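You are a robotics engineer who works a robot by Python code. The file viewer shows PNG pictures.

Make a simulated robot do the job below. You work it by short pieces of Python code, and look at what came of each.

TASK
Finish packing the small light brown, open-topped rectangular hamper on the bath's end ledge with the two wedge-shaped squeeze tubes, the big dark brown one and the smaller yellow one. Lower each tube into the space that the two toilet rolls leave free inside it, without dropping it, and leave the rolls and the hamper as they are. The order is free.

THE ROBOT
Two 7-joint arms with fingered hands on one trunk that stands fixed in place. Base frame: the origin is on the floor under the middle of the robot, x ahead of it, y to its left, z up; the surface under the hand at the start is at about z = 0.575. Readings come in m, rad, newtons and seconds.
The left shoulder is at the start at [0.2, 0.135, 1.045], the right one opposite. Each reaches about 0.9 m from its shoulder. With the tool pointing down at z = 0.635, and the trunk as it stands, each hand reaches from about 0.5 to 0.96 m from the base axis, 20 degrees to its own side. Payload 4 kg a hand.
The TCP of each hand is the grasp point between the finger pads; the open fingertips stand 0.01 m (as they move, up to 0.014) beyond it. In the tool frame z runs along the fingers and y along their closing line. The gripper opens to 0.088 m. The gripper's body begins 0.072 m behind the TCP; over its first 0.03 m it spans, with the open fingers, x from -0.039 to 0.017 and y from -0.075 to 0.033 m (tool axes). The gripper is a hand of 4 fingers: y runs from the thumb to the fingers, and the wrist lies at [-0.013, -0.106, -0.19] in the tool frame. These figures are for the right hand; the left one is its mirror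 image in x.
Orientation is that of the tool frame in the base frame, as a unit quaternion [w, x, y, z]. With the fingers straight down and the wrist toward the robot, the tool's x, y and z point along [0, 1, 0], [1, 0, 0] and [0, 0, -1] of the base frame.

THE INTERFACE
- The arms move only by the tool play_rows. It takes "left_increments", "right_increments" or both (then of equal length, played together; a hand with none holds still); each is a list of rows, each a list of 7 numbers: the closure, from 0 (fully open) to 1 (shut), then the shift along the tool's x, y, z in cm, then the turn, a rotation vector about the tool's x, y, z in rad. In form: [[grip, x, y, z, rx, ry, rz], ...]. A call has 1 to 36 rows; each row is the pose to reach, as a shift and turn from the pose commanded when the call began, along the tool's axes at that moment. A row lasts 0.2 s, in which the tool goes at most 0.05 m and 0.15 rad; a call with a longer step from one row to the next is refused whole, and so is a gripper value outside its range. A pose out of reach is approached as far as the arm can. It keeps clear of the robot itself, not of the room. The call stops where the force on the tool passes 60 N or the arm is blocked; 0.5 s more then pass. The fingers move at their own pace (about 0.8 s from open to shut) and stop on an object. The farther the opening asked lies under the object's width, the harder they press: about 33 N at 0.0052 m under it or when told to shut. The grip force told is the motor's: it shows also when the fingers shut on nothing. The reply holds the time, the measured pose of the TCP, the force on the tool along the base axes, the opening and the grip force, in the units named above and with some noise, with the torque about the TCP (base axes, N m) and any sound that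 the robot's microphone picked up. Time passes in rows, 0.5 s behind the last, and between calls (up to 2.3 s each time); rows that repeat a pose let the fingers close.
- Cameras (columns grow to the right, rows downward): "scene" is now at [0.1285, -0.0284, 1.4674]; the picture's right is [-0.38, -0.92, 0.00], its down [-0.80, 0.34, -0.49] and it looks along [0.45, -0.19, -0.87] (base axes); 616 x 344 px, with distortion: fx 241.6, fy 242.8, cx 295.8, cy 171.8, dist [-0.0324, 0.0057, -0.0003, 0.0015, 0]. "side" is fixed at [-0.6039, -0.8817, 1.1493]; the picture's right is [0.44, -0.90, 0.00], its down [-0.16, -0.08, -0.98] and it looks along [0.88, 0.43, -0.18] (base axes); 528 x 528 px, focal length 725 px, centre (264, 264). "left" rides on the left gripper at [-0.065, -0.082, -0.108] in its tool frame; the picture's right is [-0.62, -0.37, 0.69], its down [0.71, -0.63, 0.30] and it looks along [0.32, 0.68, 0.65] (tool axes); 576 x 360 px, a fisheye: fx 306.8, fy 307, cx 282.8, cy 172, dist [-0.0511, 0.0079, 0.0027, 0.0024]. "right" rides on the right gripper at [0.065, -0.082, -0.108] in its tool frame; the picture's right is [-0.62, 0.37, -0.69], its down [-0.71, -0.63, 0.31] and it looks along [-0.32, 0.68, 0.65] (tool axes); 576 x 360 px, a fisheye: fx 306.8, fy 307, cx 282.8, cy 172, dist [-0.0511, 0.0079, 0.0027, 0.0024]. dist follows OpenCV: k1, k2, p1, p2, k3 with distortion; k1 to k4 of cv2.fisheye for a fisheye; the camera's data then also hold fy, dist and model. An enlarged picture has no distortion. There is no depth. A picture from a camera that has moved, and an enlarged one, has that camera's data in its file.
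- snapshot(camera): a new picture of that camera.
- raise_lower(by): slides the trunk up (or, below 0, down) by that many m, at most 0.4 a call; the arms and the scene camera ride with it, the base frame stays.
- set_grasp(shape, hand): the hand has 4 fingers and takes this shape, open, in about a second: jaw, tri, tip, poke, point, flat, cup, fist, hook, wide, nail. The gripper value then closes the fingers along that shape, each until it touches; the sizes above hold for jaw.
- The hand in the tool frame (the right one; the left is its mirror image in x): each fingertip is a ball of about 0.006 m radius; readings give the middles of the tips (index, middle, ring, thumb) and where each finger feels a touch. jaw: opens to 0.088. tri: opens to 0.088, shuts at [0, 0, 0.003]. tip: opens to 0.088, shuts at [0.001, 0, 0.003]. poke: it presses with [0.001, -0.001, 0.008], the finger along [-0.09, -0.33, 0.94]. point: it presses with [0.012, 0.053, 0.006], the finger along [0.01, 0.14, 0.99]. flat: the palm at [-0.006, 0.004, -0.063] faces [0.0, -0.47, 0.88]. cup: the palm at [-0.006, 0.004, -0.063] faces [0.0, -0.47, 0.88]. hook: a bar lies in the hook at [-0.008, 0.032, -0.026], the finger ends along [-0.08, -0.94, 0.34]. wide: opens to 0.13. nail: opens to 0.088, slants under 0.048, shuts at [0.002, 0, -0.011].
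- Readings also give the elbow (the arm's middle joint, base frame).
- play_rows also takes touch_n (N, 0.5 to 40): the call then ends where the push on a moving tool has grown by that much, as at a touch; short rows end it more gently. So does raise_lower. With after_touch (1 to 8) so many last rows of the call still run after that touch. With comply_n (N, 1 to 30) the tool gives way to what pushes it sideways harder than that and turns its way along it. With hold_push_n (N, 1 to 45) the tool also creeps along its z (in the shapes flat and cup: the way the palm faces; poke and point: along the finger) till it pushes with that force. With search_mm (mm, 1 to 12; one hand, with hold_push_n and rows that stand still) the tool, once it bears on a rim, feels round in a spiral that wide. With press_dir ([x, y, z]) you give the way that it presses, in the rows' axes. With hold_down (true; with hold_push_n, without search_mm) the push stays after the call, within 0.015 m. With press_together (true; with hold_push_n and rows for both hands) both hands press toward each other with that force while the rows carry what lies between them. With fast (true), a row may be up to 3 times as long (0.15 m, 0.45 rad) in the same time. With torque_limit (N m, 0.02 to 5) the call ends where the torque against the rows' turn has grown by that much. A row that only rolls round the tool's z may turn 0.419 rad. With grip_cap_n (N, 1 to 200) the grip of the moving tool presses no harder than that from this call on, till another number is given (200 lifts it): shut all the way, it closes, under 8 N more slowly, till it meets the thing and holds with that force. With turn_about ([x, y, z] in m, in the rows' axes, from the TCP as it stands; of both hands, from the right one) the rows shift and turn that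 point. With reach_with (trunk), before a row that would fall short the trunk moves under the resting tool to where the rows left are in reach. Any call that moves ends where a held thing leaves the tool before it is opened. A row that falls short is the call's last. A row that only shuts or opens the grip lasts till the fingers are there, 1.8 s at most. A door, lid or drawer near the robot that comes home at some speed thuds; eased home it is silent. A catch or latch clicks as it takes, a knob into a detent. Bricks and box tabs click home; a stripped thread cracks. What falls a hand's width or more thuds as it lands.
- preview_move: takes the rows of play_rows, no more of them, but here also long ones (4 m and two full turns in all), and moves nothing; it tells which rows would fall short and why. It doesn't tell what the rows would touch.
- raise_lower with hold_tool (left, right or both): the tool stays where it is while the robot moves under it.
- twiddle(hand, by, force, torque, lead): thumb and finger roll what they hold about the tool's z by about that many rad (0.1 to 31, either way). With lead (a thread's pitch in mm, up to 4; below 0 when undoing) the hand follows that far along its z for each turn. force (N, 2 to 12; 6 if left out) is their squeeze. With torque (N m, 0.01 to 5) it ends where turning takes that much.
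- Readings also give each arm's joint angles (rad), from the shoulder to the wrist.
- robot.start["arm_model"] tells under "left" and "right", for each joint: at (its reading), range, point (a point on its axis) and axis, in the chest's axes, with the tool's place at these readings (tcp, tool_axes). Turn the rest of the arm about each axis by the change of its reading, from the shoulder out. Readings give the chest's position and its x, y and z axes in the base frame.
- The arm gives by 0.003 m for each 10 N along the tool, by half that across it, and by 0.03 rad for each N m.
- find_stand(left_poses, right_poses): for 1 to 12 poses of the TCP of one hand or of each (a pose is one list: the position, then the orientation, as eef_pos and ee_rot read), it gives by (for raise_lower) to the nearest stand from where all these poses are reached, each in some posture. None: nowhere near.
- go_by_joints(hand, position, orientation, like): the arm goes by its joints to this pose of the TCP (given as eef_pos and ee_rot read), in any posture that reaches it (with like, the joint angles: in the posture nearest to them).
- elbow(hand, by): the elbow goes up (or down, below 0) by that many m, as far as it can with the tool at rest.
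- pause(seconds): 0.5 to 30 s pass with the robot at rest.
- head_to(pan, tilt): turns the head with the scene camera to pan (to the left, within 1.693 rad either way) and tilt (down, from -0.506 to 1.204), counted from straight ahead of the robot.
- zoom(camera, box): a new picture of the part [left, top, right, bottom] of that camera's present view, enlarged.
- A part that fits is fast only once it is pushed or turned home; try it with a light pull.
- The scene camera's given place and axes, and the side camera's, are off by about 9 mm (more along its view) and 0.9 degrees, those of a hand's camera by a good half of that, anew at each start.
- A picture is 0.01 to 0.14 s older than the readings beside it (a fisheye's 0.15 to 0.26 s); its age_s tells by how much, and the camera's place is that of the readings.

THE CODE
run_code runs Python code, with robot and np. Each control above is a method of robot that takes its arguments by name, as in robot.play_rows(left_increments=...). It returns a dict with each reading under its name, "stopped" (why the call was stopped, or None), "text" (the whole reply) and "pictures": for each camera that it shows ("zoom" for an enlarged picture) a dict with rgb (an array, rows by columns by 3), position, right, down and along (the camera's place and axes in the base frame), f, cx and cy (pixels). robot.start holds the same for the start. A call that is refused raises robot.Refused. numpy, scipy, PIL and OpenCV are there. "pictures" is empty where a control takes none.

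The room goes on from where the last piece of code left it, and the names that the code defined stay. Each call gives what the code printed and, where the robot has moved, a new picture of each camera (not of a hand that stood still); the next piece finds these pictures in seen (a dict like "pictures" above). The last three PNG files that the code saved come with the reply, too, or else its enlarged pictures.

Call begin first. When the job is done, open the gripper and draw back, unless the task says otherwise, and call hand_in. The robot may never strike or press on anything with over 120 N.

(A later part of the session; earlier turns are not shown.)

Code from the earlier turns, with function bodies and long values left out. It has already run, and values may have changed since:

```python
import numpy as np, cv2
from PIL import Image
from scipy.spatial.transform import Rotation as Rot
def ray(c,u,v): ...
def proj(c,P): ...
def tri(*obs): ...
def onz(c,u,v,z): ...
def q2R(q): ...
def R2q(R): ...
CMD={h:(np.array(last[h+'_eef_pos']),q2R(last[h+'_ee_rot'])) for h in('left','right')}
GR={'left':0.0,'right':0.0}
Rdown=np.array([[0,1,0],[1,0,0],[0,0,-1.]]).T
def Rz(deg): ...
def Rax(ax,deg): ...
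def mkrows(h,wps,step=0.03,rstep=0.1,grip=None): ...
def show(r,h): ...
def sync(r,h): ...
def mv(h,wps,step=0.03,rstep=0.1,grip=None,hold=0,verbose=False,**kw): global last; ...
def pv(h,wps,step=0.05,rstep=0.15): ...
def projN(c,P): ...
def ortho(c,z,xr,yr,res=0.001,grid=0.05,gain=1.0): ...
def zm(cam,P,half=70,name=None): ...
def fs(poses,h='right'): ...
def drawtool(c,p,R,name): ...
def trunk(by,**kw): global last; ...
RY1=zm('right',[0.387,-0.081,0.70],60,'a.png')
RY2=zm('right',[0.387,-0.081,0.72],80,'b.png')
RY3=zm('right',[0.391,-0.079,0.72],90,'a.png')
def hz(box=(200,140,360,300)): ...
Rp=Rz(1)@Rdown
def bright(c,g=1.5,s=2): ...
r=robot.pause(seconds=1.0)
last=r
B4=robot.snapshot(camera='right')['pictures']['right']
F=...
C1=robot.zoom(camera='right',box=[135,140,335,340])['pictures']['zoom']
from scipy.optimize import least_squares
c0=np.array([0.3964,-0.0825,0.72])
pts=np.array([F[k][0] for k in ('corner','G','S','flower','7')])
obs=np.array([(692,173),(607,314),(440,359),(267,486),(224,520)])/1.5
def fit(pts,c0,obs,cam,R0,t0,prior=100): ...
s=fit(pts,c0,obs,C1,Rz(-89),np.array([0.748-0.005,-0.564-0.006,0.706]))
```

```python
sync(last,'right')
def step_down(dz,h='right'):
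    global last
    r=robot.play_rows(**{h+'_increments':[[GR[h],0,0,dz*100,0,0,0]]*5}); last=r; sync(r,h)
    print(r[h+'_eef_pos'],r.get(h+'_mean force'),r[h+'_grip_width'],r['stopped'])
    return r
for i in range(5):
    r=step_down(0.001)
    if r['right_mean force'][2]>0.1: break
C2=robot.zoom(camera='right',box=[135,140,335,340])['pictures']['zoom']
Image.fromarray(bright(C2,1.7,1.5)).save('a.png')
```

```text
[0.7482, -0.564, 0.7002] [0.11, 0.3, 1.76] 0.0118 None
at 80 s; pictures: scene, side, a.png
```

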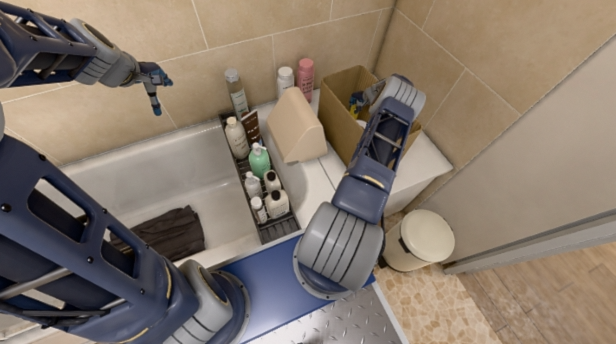

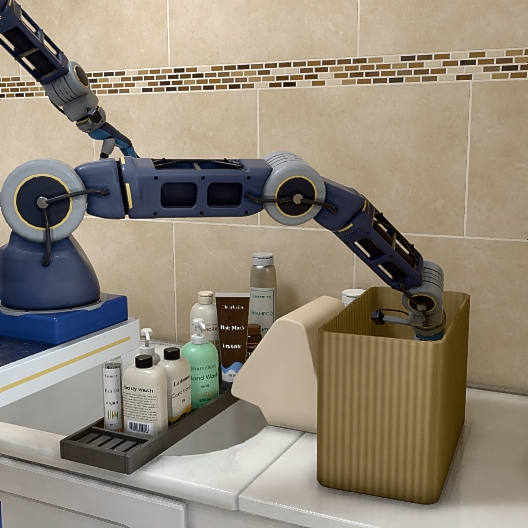

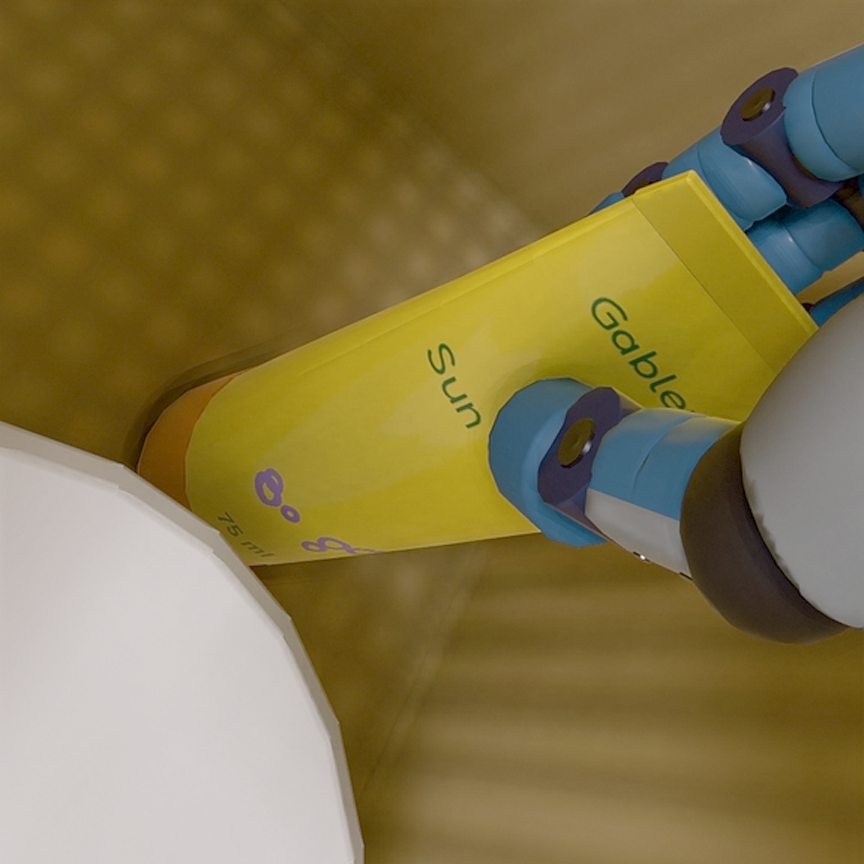

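```python
rows=[[g,0,0,0,0,0,0] for g in (0.92,0.88,0.85,0.82,0.78,0.72,0.65,0.58,0.52,0.52,0.52)]
r=robot.play_rows(right_increments=rows); last=r; GR['right']=0.52; show(r,'right'); print(r.get('right_touch'),r.get('right_mean force'))
C3=robot.zoom(camera='right',box=[135,140,335,340])['pictures']['zoom']
Image.fromarray(bright(C3,1.7,1.5)).save('a.png')
```

```text
t 83.2 stop None right pos [0.7478, -0.5629, 0.6987] rot [0.001, 0.699, 0.715, 0.003] F [0.3, -0.1, -0.2] M [-0.05, -0.03, 0.0] w 0.0411 gf 0.0 
   q [0.885, 1.449, 0.234, 0.866, 0.609, 0.496, -1.421] elbow [0.4352, -0.4099, 1.0736] chest [0.2017, -0.0002, 1.0656]
None [-0.08, 0.13, 0.39]
at 83 s; pictures: scene, right, side, a.png
```

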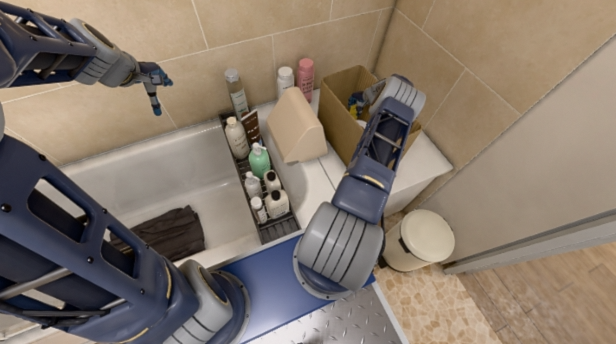

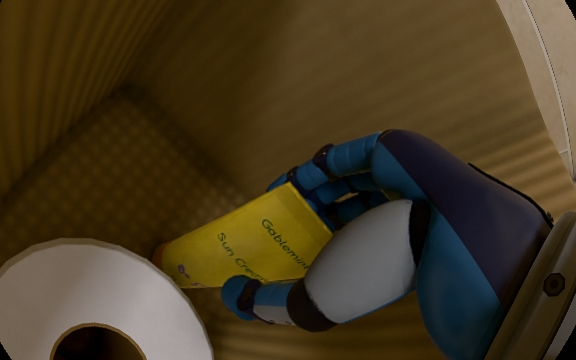

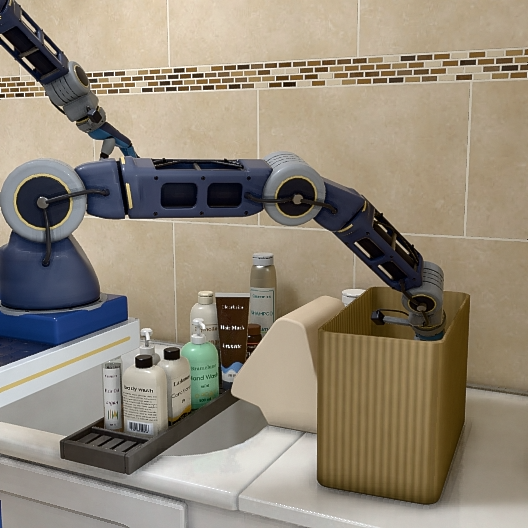

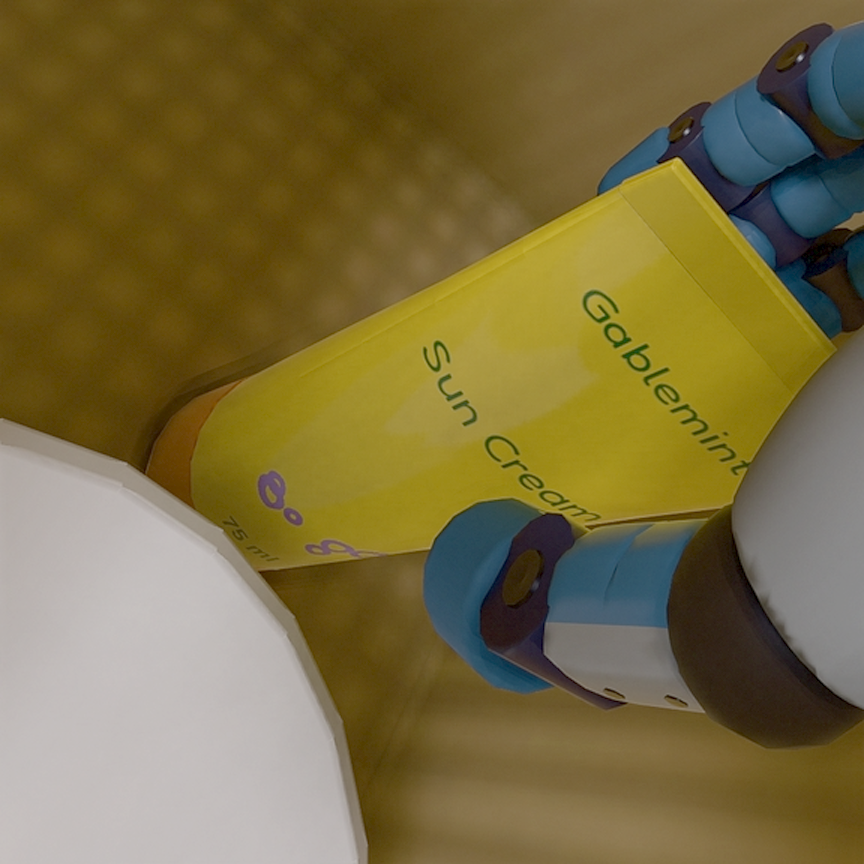

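```python
sync(last,'right')
p,R=CMD['right']
r=mv('right',[([p[0],p[1],0.76],R)],step=0.006)
D0=robot.snapshot(camera='right')['pictures']['right']
r=mv('right',[([p[0],p[1],0.93],R)],step=0.015,hold=1)
D1=robot.zoom(camera='right',box=[0,80,280,360])['pictures']['zoom']
Image.fromarray(bright(D1,1.4,1.5)).save('a.png')
```

```text
t 85.9 stop None right pos [0.749, -0.5644, 0.7615] rot [0.001, 0.699, 0.715, 0.003] F [-0.6, -0.3, 0.3] M [-0.02, 0.01, -0.02] w 0.0411 gf 0.0 
   q [0.888, 1.302, 0.222, 0.977, 0.599, 0.517, -1.372] elbow [0.4342, -0.4104, 1.1255] chest [0.2017, -0.0002, 1.0656]
t 88.7 stop None right pos [0.7482, -0.563, 0.9312] rot [0.001, 0.699, 0.715, 0.003] F [0.4, 0.6, 0.2] M [-0.01, 0.01, 0.02] w 0.0411 gf 0.0 
   q [0.855, 0.995, 0.143, 1.044, 0.539, 0.716, -1.171] elbow [0.4153, -0.3763, 1.2296] chest [0.2017, -0.0001, 1.0656]
at 89 s; pictures: scene, right, side, a.png
```

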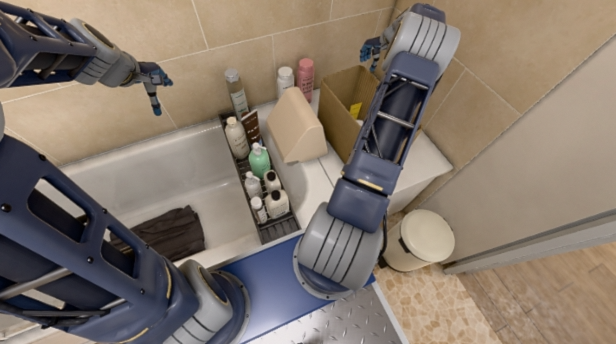

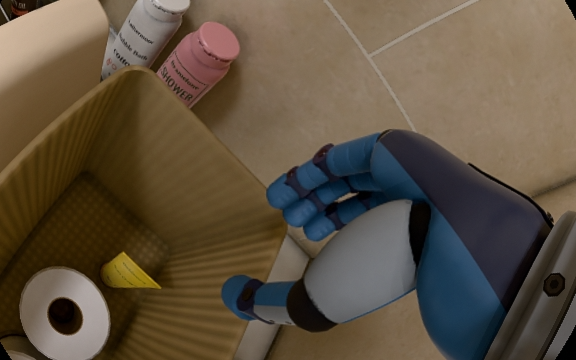

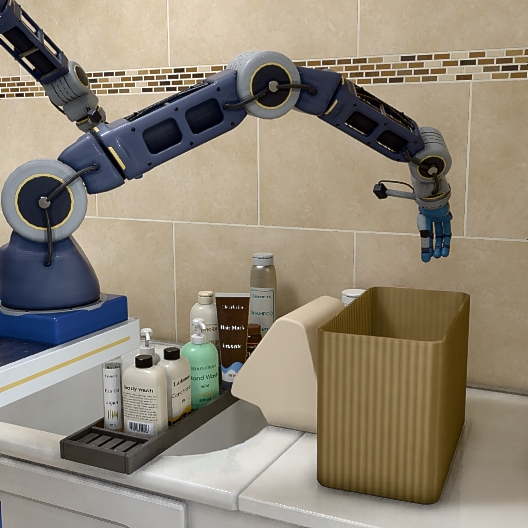

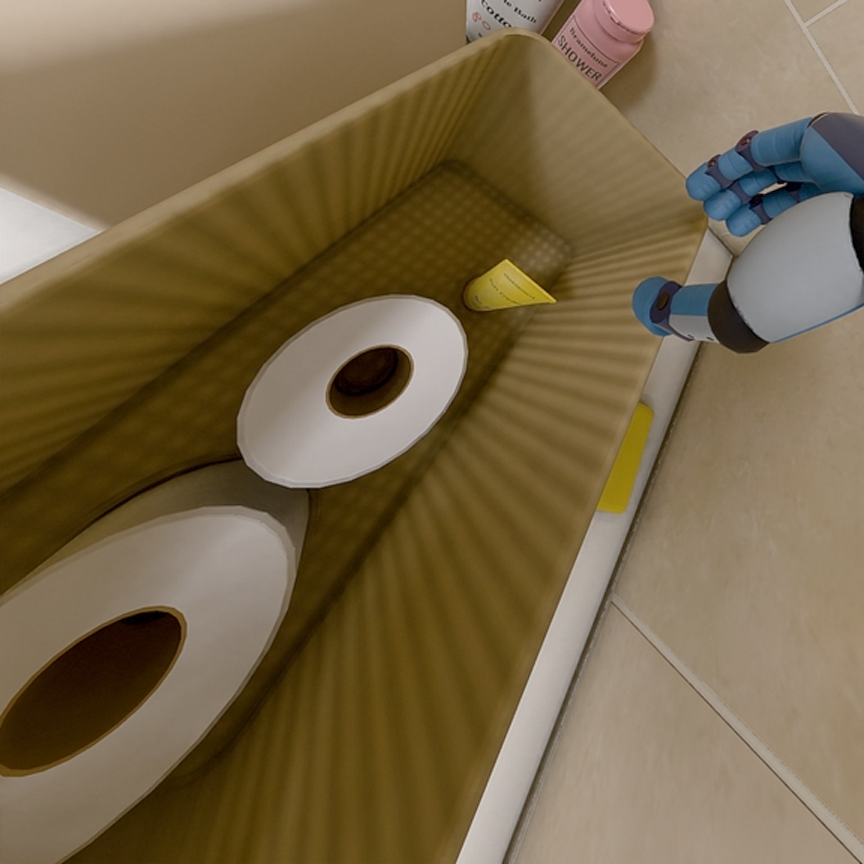

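```python
Rb=Rz(21)@Rdown
r=pv('right',[([0.74,-0.50,0.97],Rp),([0.76,-0.20,0.95],Rb),([0.803,-0.119,0.87],Rb),([0.803,-0.119,0.76],Rb)])
if r['text'].startswith('every'):
    r=mv('right',[([0.74,-0.50,0.97],Rp),([0.76,-0.20,0.95],Rb)],step=0.03,hold=2)
    RB1=zm('right',[0.803,-0.119,0.76],80,'a.png')
    r=mv('right',[([0.803,-0.119,0.87],Rb)],step=0.015,hold=2)
    RB2=zm('right',[0.803,-0.119,0.78],90,'b.png')
    SB=zm('side',[0.803,-0.119,0.80],60,'c.png')
    for c in (RB1,RB2,SB): print(proj(c,[0.789,-0.083,0.802]),proj(c,[0.817,-0.156,0.802]))
```

```text
every row is in reach
right fingertips at the last pose, as now bent (base frame): [[0.828, -0.106, 0.756], [0.833, -0.119, 0.756], [0.838, -0.132, 0.759], [0.779, -0.129, 0.757]]
t 91.9 stop None right pos [0.7602, -0.2005, 0.9502] rot [0.0, 0.569, 0.822, -0.006] F [1.2, -0.3, 0.1] M [0.0, -0.02, 0.0] w 0.0411 gf 0.0 
   q [0.492, 0.607, 0.344, 1.787, 0.592, 0.283, -1.15] elbow [0.4115, -0.2345, 1.3399] chest [0.2017, 0.0001, 1.0655]
t 94.3 stop None right pos [0.8039, -0.1195, 0.868] rot [-0.001, 0.57, 0.821, -0.004] F [0.2, -0.2, -0.9] M [0.02, 0.01, -0.01] w 0.0411 gf 0.1 
   q [0.281, 0.824, 0.311, 1.682, 0.595, 0.099, -1.07] elbow [0.4773, -0.2056, 1.2836] chest [0.2018, 0.0002, 1.0655]
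[303.05749604 172.97363805] [473.59879506 336.32005434]
[281.96605092 125.68840346] [491.62173941 312.28960034]
[189.78561816 260.15059043] [341.25520733 263.11127918]
at 94 s; pictures: scene, right, side, a.png, b.png, c.png
```

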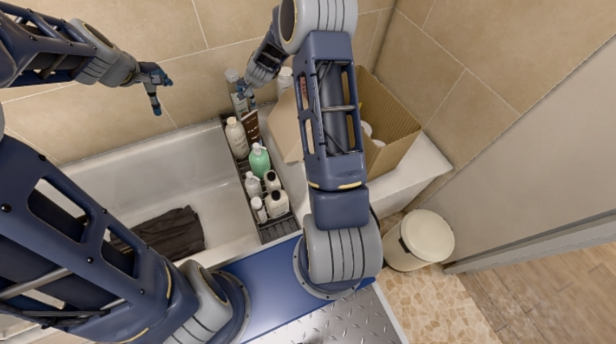

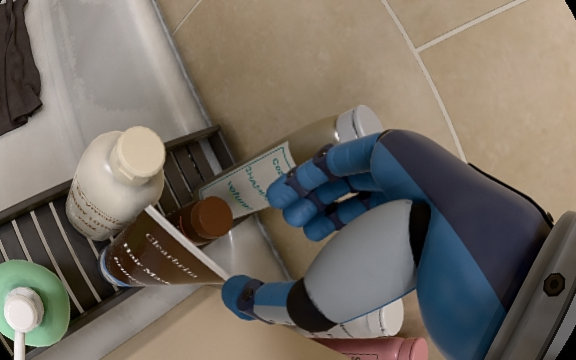

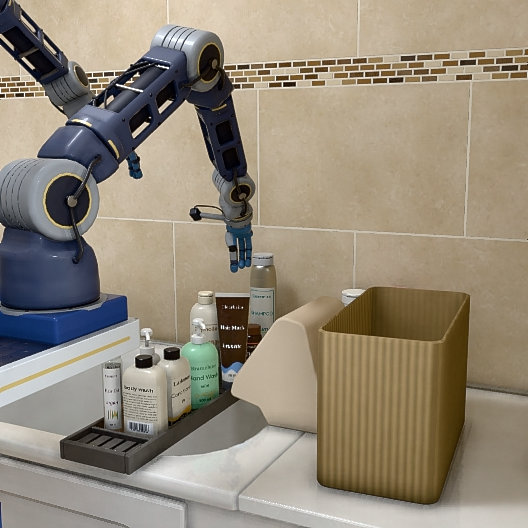

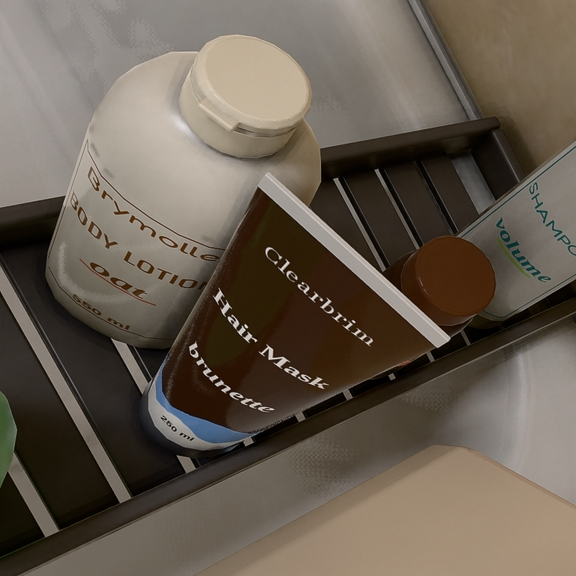

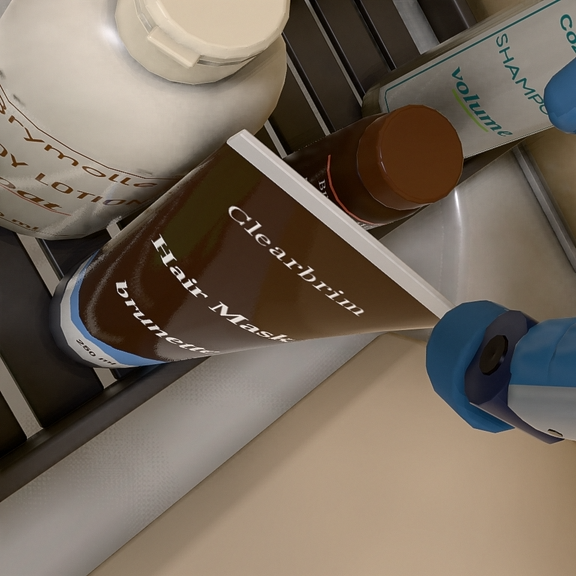

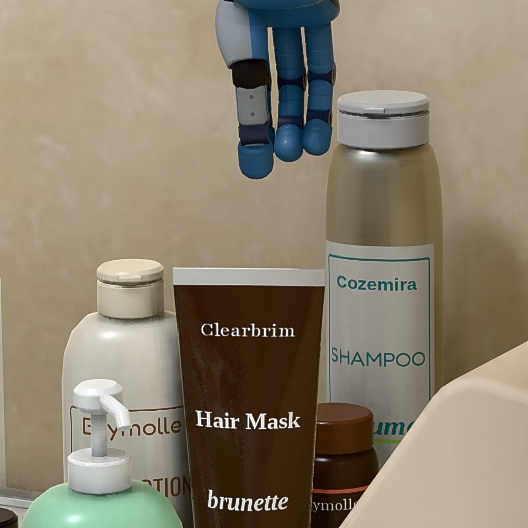

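```python
Lc=tri((RB1,268,173),(RB2,244,130)); print('L',Lc, tri((RB1,268,173),(RB2,244,130),(SB,173,268)))
Rc=onz(RB1,450,338,Lc[0][2]); print('R',Rc,tri((RB1,450,338),(SB,324,270)))
cb=(Lc[0]+Rc)/2; d=Lc[0]-Rc
print('centre',cb,'len',np.linalg.norm(d),'yaw',np.degrees(np.arctan2(-d[0],d[1])))
FB={'corner':Lc,'C':tri((RB1,271,254),(RB2,237,214)),'H':tri((RB1,222,298),(RB2,162,246)),'b':tri((RB1,194,351),(RB2,123,291)),'2':tri((RB1,163,419),(RB2,79,342)),'m':tri((RB1,365,340),(RB2,354,310))}
print(FB)
print('lotion',tri((RB1,253,82),(RB2,212,-20)), tri((RB1,232,125),(RB2,190,62)))
p=np.array(last['right_eef_pos']);R=q2R(last['right_ee_rot'])
print('tool',R.T@(cb-p))
for t in last['right_fingertips']: print(proj(SB,p+R@np.array(t)))
```

```text
L (array([ 0.7803, -0.0799,  0.8002]), [0.0008, 0.0008]) (array([ 0.7804, -0.0793,  0.7993]), [0.0005, 0.0012, 0.0011])
R [ 0.8093 -0.1529  0.8002] (array([ 0.8087, -0.1518,  0.7998]), [0.0013, 0.0013])
centre [ 0.7948 -0.1164  0.8002] len 0.07854934754662195 yaw 21.665958723290238
{'corner': (array([ 0.7803, -0.0799,  0.8002]), [0.0008, 0.0008]), 'C': (array([ 0.7812, -0.0985,  0.7703]), [0.0007, 0.0007]), 'H': (array([ 0.7754, -0.0986,  0.7249]), [0.0003, 0.0003]), 'b': (array([ 0.7705, -0.1076,  0.6835]), [0.0004, 0.0004]), '2': (array([ 0.7656, -0.1218,  0.6139]), [0.0003, 0.0003]), 'm': (array([ 0.7962, -0.1391,  0.7709]), [0.0008, 0.0008])}
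lotion (array([ 0.8025, -0.0374,  0.7763]), [0.001, 0.001]) (array([ 0.7803, -0.0592,  0.7929]), [0.0004, 0.0004])
tool [ 0.00628315 -0.0069193   0.06783735]
[262.70878042 130.75322566]
[290.16846566 131.85139463]
[316.53181093 127.27264425]
[257.65511531 147.1525187 ]
at 94 s; pictures: none, as the robot has not moved
```

```python
Rb=Rz(21.5)@Rdown
r=mv('right',[([0.7975,-0.111,0.83],Rb)],step=0.008,grip=0.48,hold=2)
r=mv('right',[([0.7975,-0.111,0.766],Rb)],step=0.005,hold=2,touch_n=3.5)
print(r['right_fingertips'],r.get('right_touch'))
RB3=robot.zoom(camera='right',box=[110,120,350,360])['pictures']['zoom']; Image.fromarray(bright(RB3,1.3,1.5)).save('a.png')
SB=zm('side',[0.80,-0.115,0.77],50,'b.png')
LB=zm('left',[0.80,-0.115,0.77],50,'c.png')
```

```text
!! err 0.0048 0.013
t 96.0 stop None right pos [0.8018, -0.1124, 0.8285] rot [0.0, 0.566, 0.824, -0.005] F [-0.6, -0.1, 0.0] M [0.04, -0.03, 0.0] w 0.0445 gf 0.0 
   q [0.321, 0.915, 0.387, 1.691, 0.564, 0.002, -1.101] elbow [0.4957, -0.2176, 1.2564] chest [0.2018, 0.0002, 1.0655]
t: 96.0
left_eef_pos: [0.6816, 0.0993, 1.0706]
left_ee_rot: [0.0, 0.819, 0.574, 0.002]
left_contact_force: [-0.3, -0.4, 0.0]
left_mean force: [-0.07, 0.38, -0.03]
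left_moment: [0.03, 0.01, 0.02]
left_grip_width: 0.0874
left_grasp_force: 0.0
left_shape: jaw
left_fingertips: [[-0.0048, 0.0491, 0.0017], [0.0088, 0.0495, 0.003], [0.0235, 0.0506, 0.0], [-0.0003, -0.0499, 0.0012]]
left_joint angles: [0.354, 0.187, 0.36, 2.005, 0.426, 0.379, -0.723]
left_elbow: [0.2998, 0.1578, 1.4147]
right_eef_pos: [0.8018, -0.1124, 0.8285]
right_ee_rot: [0.0, 0.566, 0.824, -0.005]
right_contact_force: [-0.6, -0.1, 0.0]
right_mean force: [0.11, -0.11, 0.02]
right_moment: [0.04, -0.03, 0.0]
right_grip_width: 0.0445
right_grasp_force: 0.0
right_shape: jaw
right_fingertips: [[0.0045, 0.0278, 0.003], [-0.0092, 0.0289, 0.0027], [-0.0227, 0.0291, 0.0], [-0.0001, -0.0283, 0.0022]]
right_joint angles: [0.321, 0.915, 0.387, 1.691, 0.564, 0.002, -1.101]
right_elbow: [0.4957, -0.2176, 1.2564]
right joints allow a turn about the tool's z of: [2.793, -1.92]
trunk travel left (down, up): [-0.52, 0.25]
chest position: [0.2018, 0.0002, 1.0655]
chest axes: [[1.0, 0.0, -0.0016], [0.0, 1.0, 0.0001], [0.0016, -0.0001, 1.0]]
head pan, tilt: [-0.396, 1.054]
t 99.2 stop None right pos [0.7942, -0.1098, 0.7656] rot [-0.001, 0.562, 0.827, -0.001] F [-0.9, 1.3, 0.4] M [0.01, 0.02, -0.04] w 0.0445 gf 0.1 
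   q [0.389, 1.079, 0.483, 1.67, 0.478, -0.117, -1.133] elbow [0.5141, -0.2439, 1.2075] chest [0.2018, 0.0002, 1.0655]
[[0.0045, 0.0278, 0.003], [-0.0092, 0.0289, 0.0027], [-0.0227, 0.0291, 0.0], [-0.0001, -0.0283, 0.0022]] None
at 99 s; pictures: scene, right, side, a.png, b.png, c.png
```

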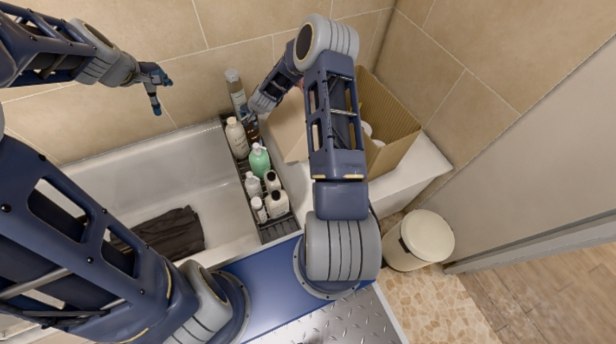

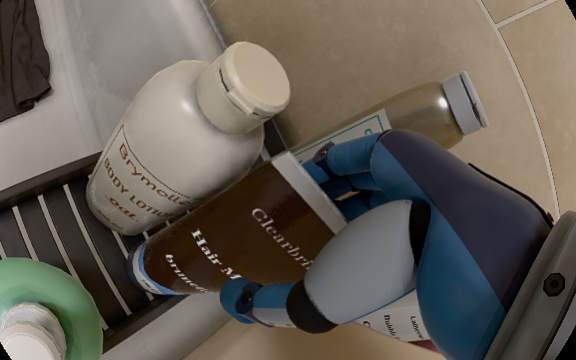

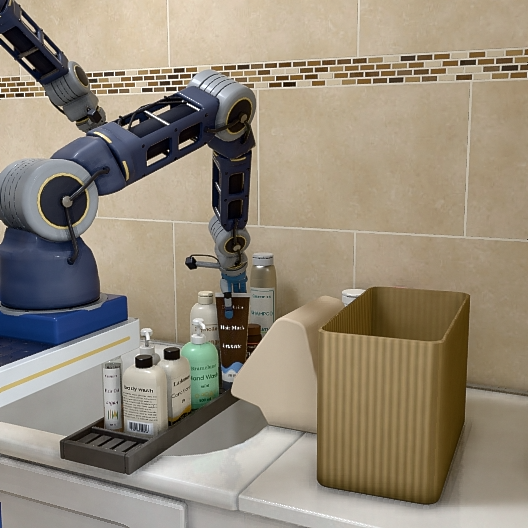

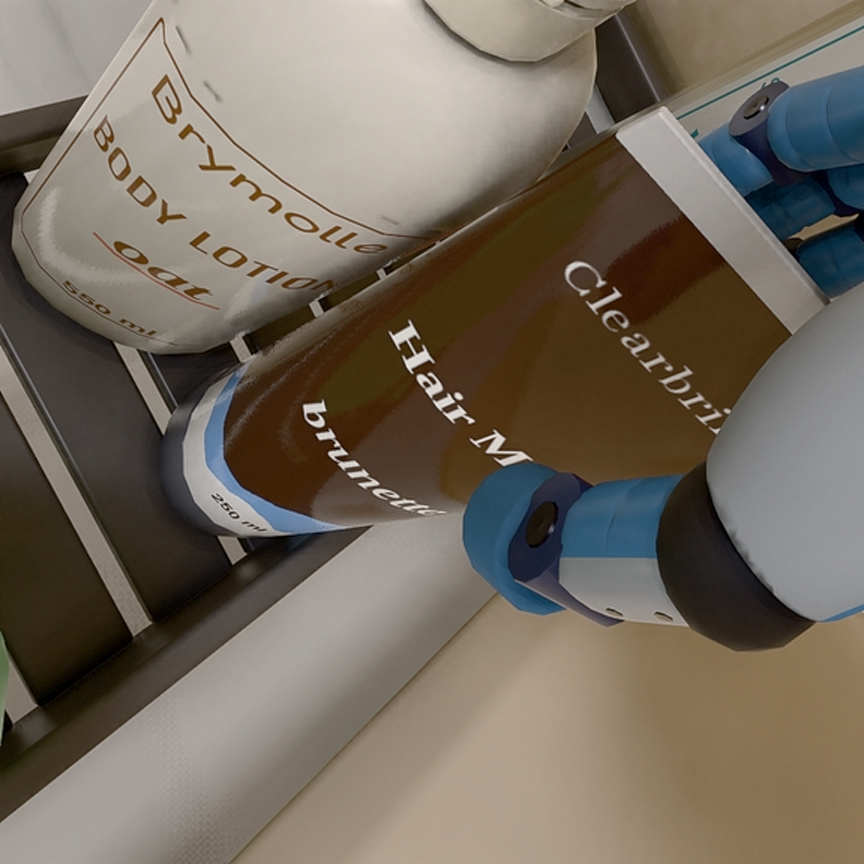

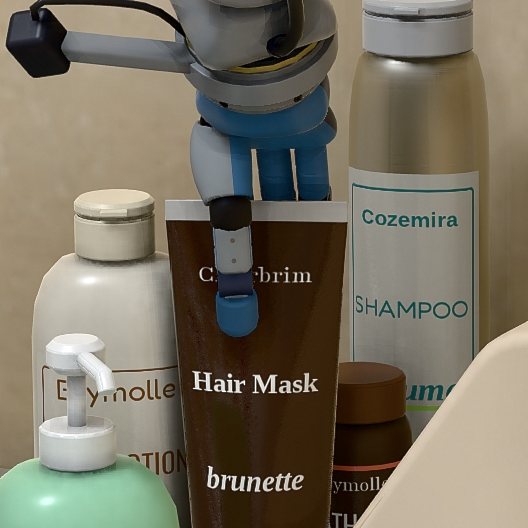

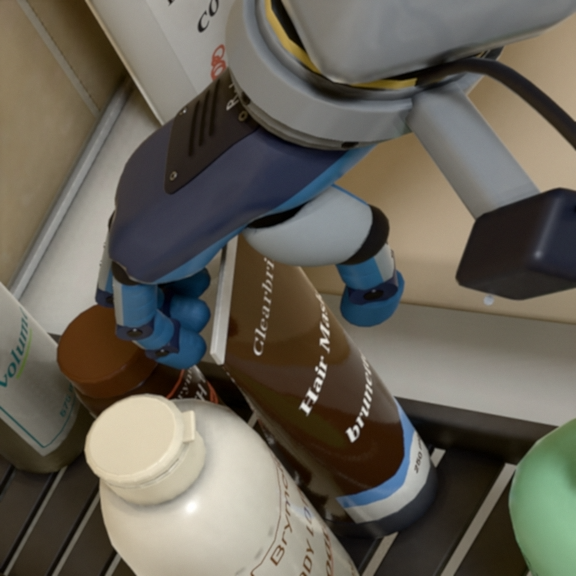

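```python
print(tri((RB1,268,173),(RB2,244,130),(RB3,663/1.5,106/1.5)))
rows=[[0.48,0,0.3,0,0,0,0]]*3+[[g,0,0.3,0,0,0,0] for g in (0.56,0.63,0.70,0.70,0.70)]
r=robot.play_rows(right_increments=rows,grip_cap_n=18); last=r; GR['right']=0.70; sync(r,'right'); show(r,'right'); print(r.get('right_touch'))
LB=zm('left',[0.80,-0.115,0.77],35,'c.png')
p=np.array(last['right_eef_pos']);R=q2R(last['right_ee_rot'])
for t in last['right_fingertips']: print(proj(LB,p+R@np.array(t)))
```

```text
(array([ 0.7778, -0.0806,  0.8069]), [0.0019, 0.0006, 0.0014])
t 101.4 stop None right pos [0.796, -0.1077, 0.7666] rot [-0.003, 0.563, 0.826, -0.001] F [-0.2, 0.2, -0.1] M [0.01, 0.03, 0.0] w 0.0248 gf 0.1 
   q [0.38, 1.079, 0.476, 1.662, 0.485, -0.108, -1.129] elbow [0.5158, -0.2412, 1.2073] chest [0.2018, 0.0002, 1.0655]
None
[193.21388699 386.59777309]
[188.43054022 340.37552821]
[188.31393935 286.48104447]
[340.82878127 344.37878283]
at 101 s; pictures: scene, right, side, c.png
```

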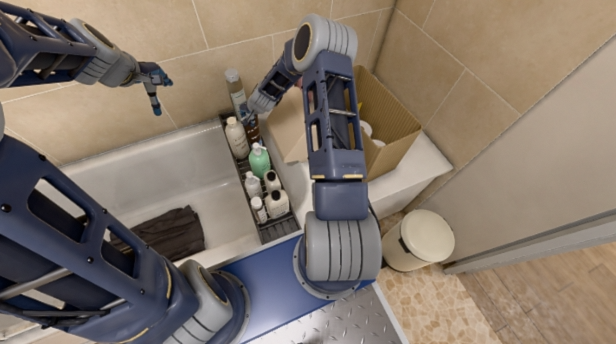

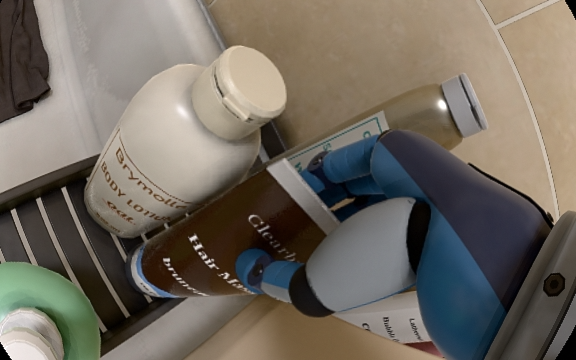

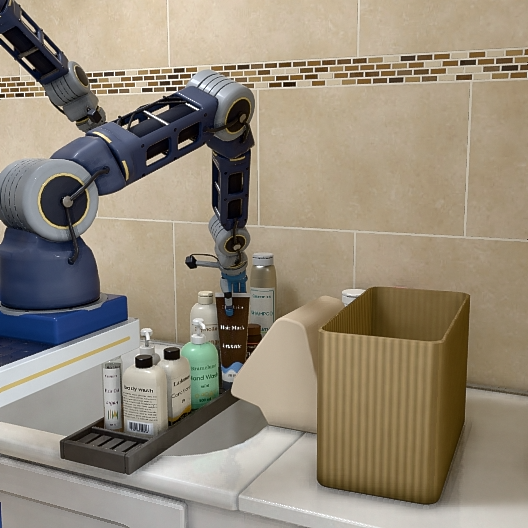

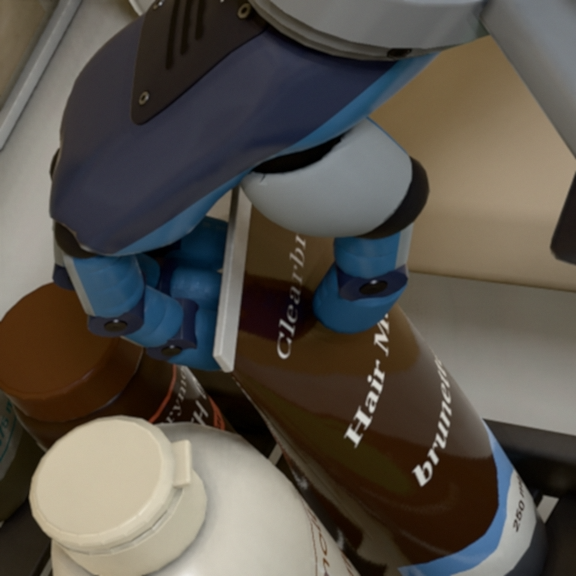

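```python
RB4=robot.zoom(camera='right',box=[110,120,350,360])['pictures']['zoom']
rows=[[g,0,0,0,0,0,0] for g in (0.75,0.79,0.83,0.87,0.92,1,1,1,1,1)]
r=robot.play_rows(right_increments=rows,grip_cap_n=18); last=r; GR['right']=1.0; sync(r,'right'); show(r,'right'); print(r.get('right_touch'),r.get('right_mean force'),r['right_fingertips'])
RB5=robot.zoom(camera='right',box=[110,120,350,360])['pictures']['zoom']
Image.fromarray(np.hstack([bright(RB4,1.3,1),bright(RB5,1.3,1)])).save('a.png')
LB=zm('left',[0.80,-0.115,0.75],45,'c.png')
```

```text
t 103.8 stop None right pos [0.7961, -0.1077, 0.7667] rot [-0.003, 0.563, 0.826, -0.001] F [-0.2, 0.4, 0.5] M [0.04, 0.01, -0.03] w 0.0157 gf 17.7 
   q [0.38, 1.079, 0.476, 1.662, 0.485, -0.108, -1.129] elbow [0.5158, -0.2412, 1.2073] chest [0.2018, 0.0002, 1.0655]
[[0.005, 0.0098, 0.0033], [-0.0098, 0.0093, 0.0033], [-0.0225, 0.0075, 0.0011], [0.0014, -0.0041, 0.0009]] [0.1, 0.09, 0.27] [[0.0042, 0.0124, 0.0028], [-0.0093, 0.0127, 0.0024], [-0.0234, 0.0124, -0.0004], [0.0009, -0.0076, 0.0003]]
at 104 s; pictures: scene, right, side, a.png, c.png
```

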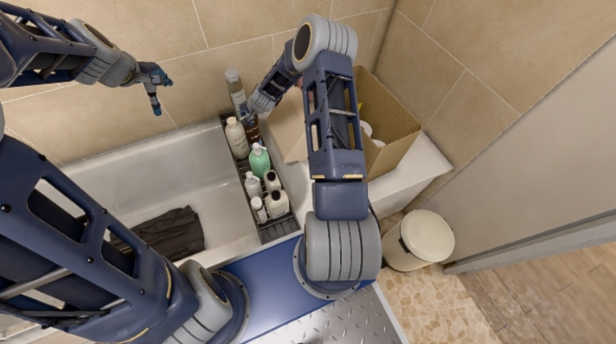

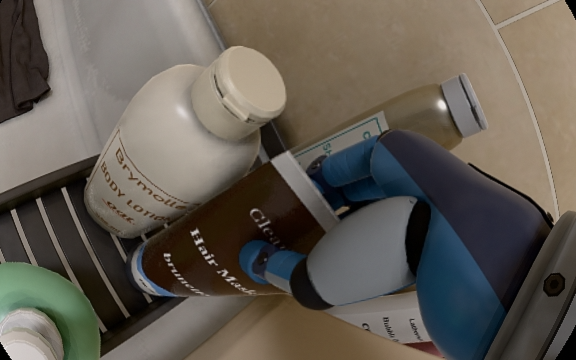

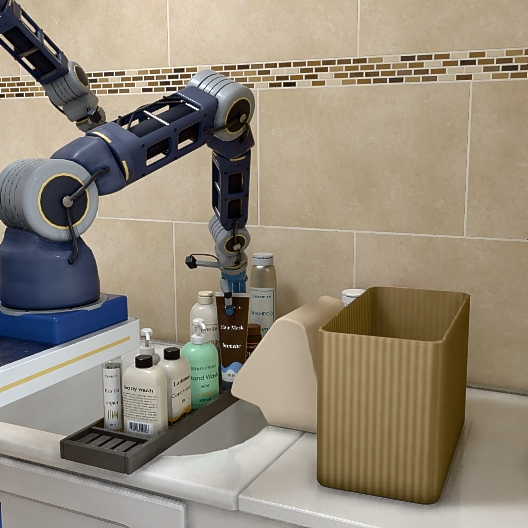

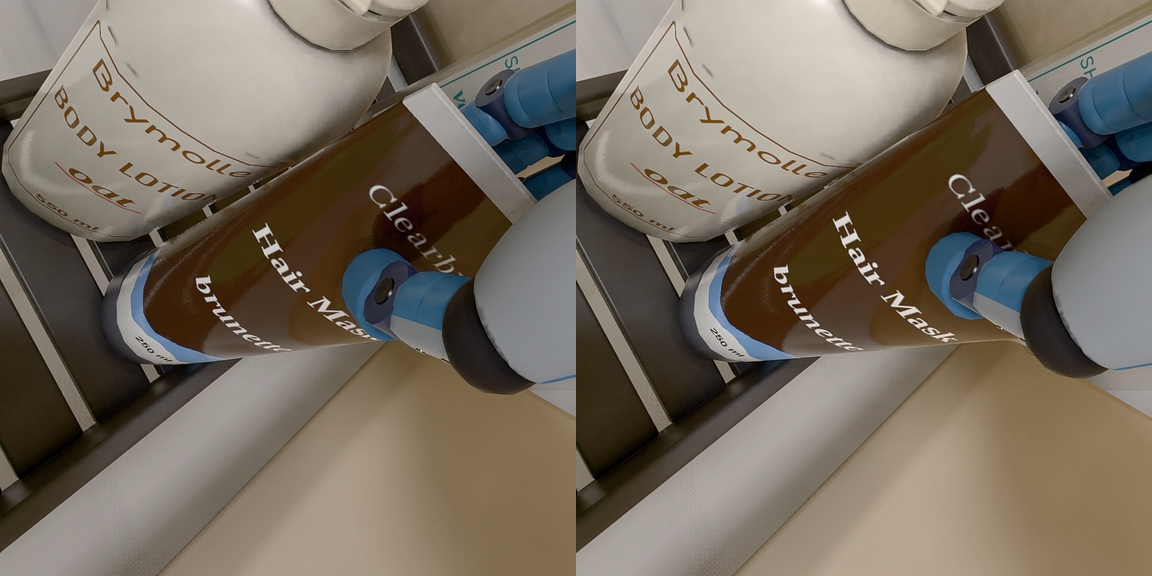

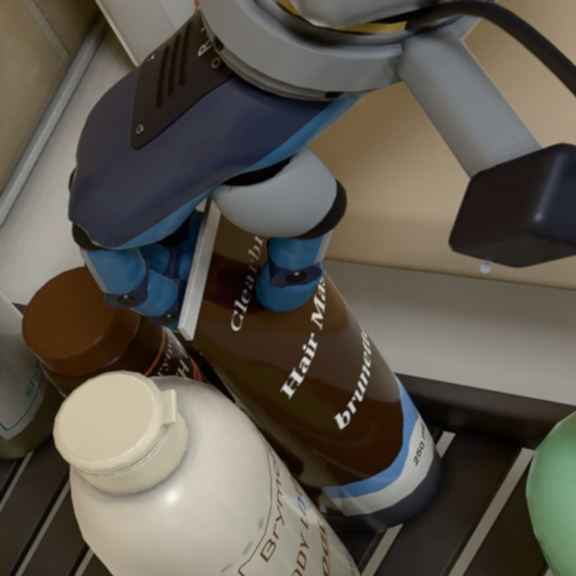

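```python
p,R=CMD['right']
r=mv('right',[(p+[0,-0.001,0.015],R)],step=0.003,hold=4)
print(r.get('right_touch'),r.get('right_mean force'))
RB6=robot.zoom(camera='right',box=[110,120,350,360])['pictures']['zoom']
r=robot.pause(seconds=1.5); last=r; show(r,'right'); print(r.get('right_mean force'))
RB7=robot.zoom(camera='right',box=[110,120,350,360])['pictures']['zoom']
Image.fromarray(np.hstack([bright(RB6,1.3,1),bright(RB7,1.3,1)])).save('a.png')
LB=zm('left',[0.80,-0.115,0.75],45,'c.png')
```

```text
t 105.9 stop None right pos [0.7989, -0.1099, 0.7811] rot [-0.003, 0.563, 0.826, -0.001] F [0.4, -0.5, -2.4] M [0.0, 0.0, -0.03] w 0.0151 gf 18.3 
   q [0.37, 1.038, 0.459, 1.669, 0.496, -0.08, -1.117] elbow [0.51, -0.2387, 1.2194] chest [0.2019, 0.0002, 1.0655]
[[0.0049, 0.0098, 0.0027], [-0.0074, 0.0092, 0.0029], [-0.0224, 0.0077, 0.0008], [0.0003, -0.0049, 0.0021]] [-0.02, -0.2, -2.67]
t 107.4 stop None right pos [0.7989, -0.1099, 0.781] rot [-0.003, 0.563, 0.826, -0.001] F [-0.1, 0.5, -2.6] M [0.01, 0.0, 0.02] w 0.0151 gf 18.1 
   q [0.37, 1.038, 0.459, 1.669, 0.496, -0.08, -1.117] elbow [0.5128, -0.2382, 1.2162] chest [0.2019, 0.0002, 1.0655]
[-0.03, -0.05, -2.25]
at 107 s; pictures: scene, right, side, a.png, c.png
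```

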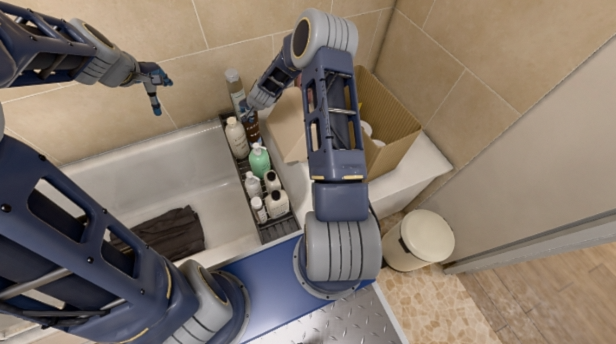

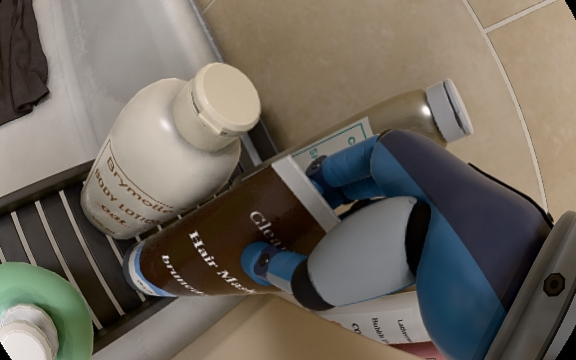

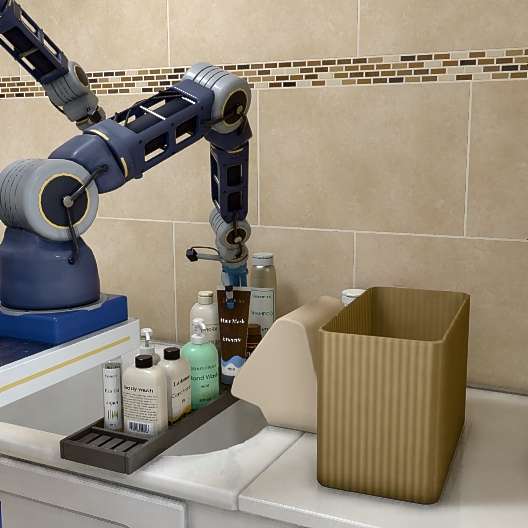

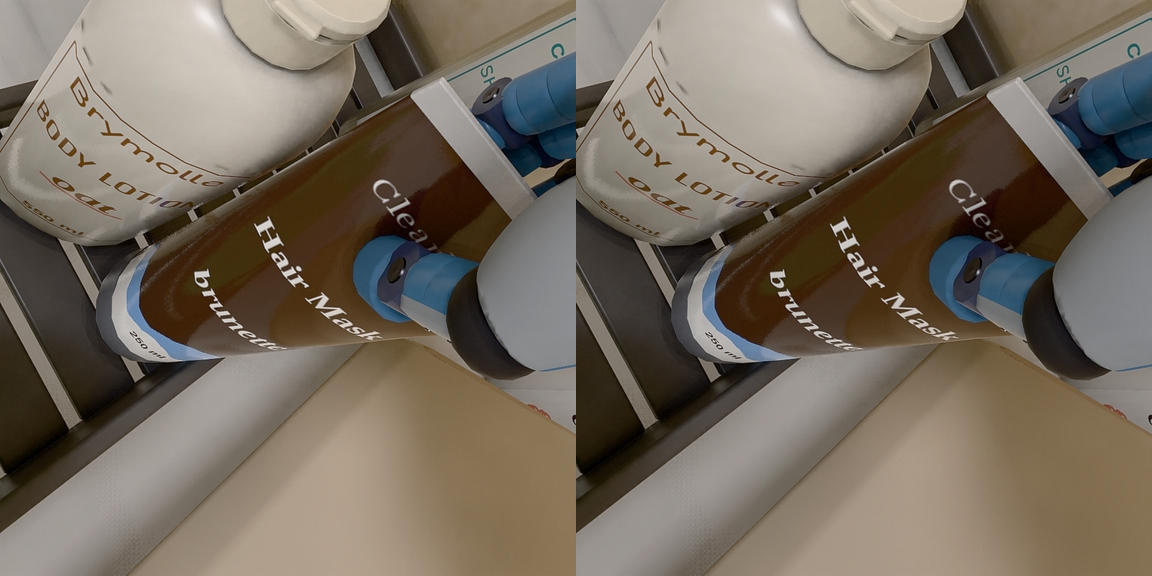

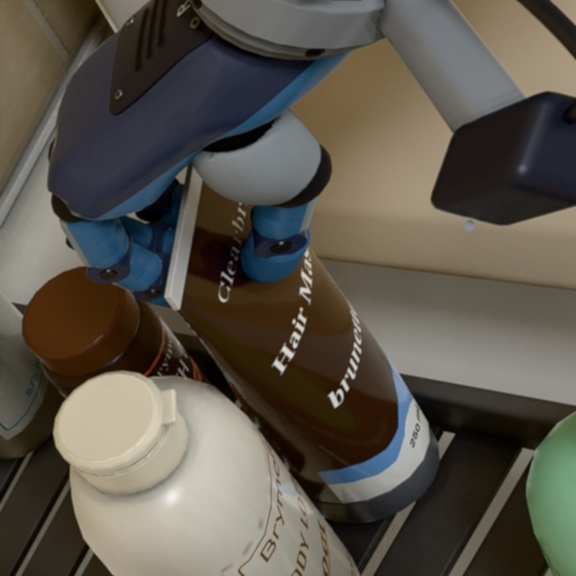

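```python
Rb=Rz(21.5)@Rdown
r=mv('right',[([0.7985,-0.113,0.83],Rb),([0.7985,-0.118,0.90],Rb)],step=0.007)
r=mv('right',[([0.7985,-0.120,1.06],Rb)],step=0.015,hold=3)
print(r.get('right_touch'),r.get('right_mean force'))
RB8=robot.zoom(camera='right',box=[110,120,350,360])['pictures']['zoom']
Image.fromarray(np.hstack([bright(RB7,1.3,1),bright(RB8,1.3,1)])).save('a.png')
pv('right',[([0.762,-0.486,1.06],Rb),([0.762,-0.486,0.74],Rb)])
```

```text
t 111.3 stop None right pos [0.7985, -0.1193, 0.8992] rot [0.002, 0.561, 0.828, 0.004] F [0.0, 0.7, -1.2] M [0.01, 0.0, 0.03] w 0.0145 gf 18.1 
   q [0.293, 0.752, 0.316, 1.709, 0.623, 0.145, -1.1] elbow [0.4642, -0.2023, 1.3031] chest [0.2018, 0.0002, 1.0651]
!! err 0.004 0.009
t 114.2 stop None right pos [0.7972, -0.1238, 1.0599] rot [0.002, 0.561, 0.828, 0.003] F [0.3, -0.2, -2.6] M [0.06, 0.02, 0.02] w 0.0145 gf 17.6 
   q [0.119, 0.49, 0.056, 1.56, 0.489, 0.543, -0.808] elbow [0.405, -0.1603, 1.363] chest [0.2017, -0.0004, 1.0633]
t: 114.2
left_eef_pos: [0.6816, 0.0993, 1.0705]
left_ee_rot: [0.0, 0.819, 0.574, 0.002]
left_contact_force: [-0.2, -0.1, -0.3]
left_mean force: [-0.13, 0.04, 0.18]
left_moment: [-0.01, -0.02, 0.0]
left_grip_width: 0.0874
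left_grasp_force: 0.1
left_shape: jaw
left_fingertips: [[-0.0048, 0.0491, 0.0017], [0.0088, 0.0495, 0.003], [0.0235, 0.0506, 0.0], [-0.0003, -0.0499, 0.0012]]
left_joint angles: [0.353, 0.187, 0.358, 2.004, 0.424, 0.38, -0.723]
left_elbow: [0.2998, 0.1578, 1.4147]
right_eef_pos: [0.7972, -0.1238, 1.0599]
right_ee_rot: [0.002, 0.561, 0.828, 0.003]
right_contact_force: [0.3, -0.2, -2.6]
right_mean force: [-0.54, 0.1, -2.14]
right_moment: [0.06, 0.02, 0.02]
right_grip_width: 0.0145
right_grasp_force: 17.6
right_shape: jaw
right_fingertips: [[0.0042, 0.0124, 0.0028], [-0.0094, 0.0136, 0.0021], [-0.0235, 0.012, -0.0006], [-0.0002, -0.0083, 0.0009]]
right_touch: [[0.0047, 0.01, 0.003], [-0.0101, 0.0091, 0.003], [-0.0238, 0.0076, 0.0011], [0.0, -0.0053, 0.0022]]
right_joint angles: [0.119, 0.49, 0.056, 1.56, 0.489, 0.543, -0.808]
right_elbow: [0.405, -0.1603, 1.363]
right joints allow a turn about the tool's z of: [2.443, -1.571]
trunk travel left (down, up): [-0.52, 0.25]
chest position: [0.2017, -0.0004, 1.0633]
chest axes: [[1.0, 0.0, -0.0016], [0.0, 1.0, 0.0], [0.0016, 0.0, 1.0]]
head pan, tilt: [-0.396, 1.054]
[[0.0047, 0.01, 0.003], [-0.0101, 0.0091, 0.003], [-0.0238, 0.0076, 0.0011], [0.0, -0.0053, 0.0022]] [-0.54, 0.1, -2.14]
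every row is in reach
right fingertips at the last pose, as now bent (base frame): [[0.774, -0.476, 0.736], [0.78, -0.489, 0.737], [0.784, -0.502, 0.739], [0.756, -0.487, 0.738]]
at 114 s; pictures: scene, right, side, a.png
```

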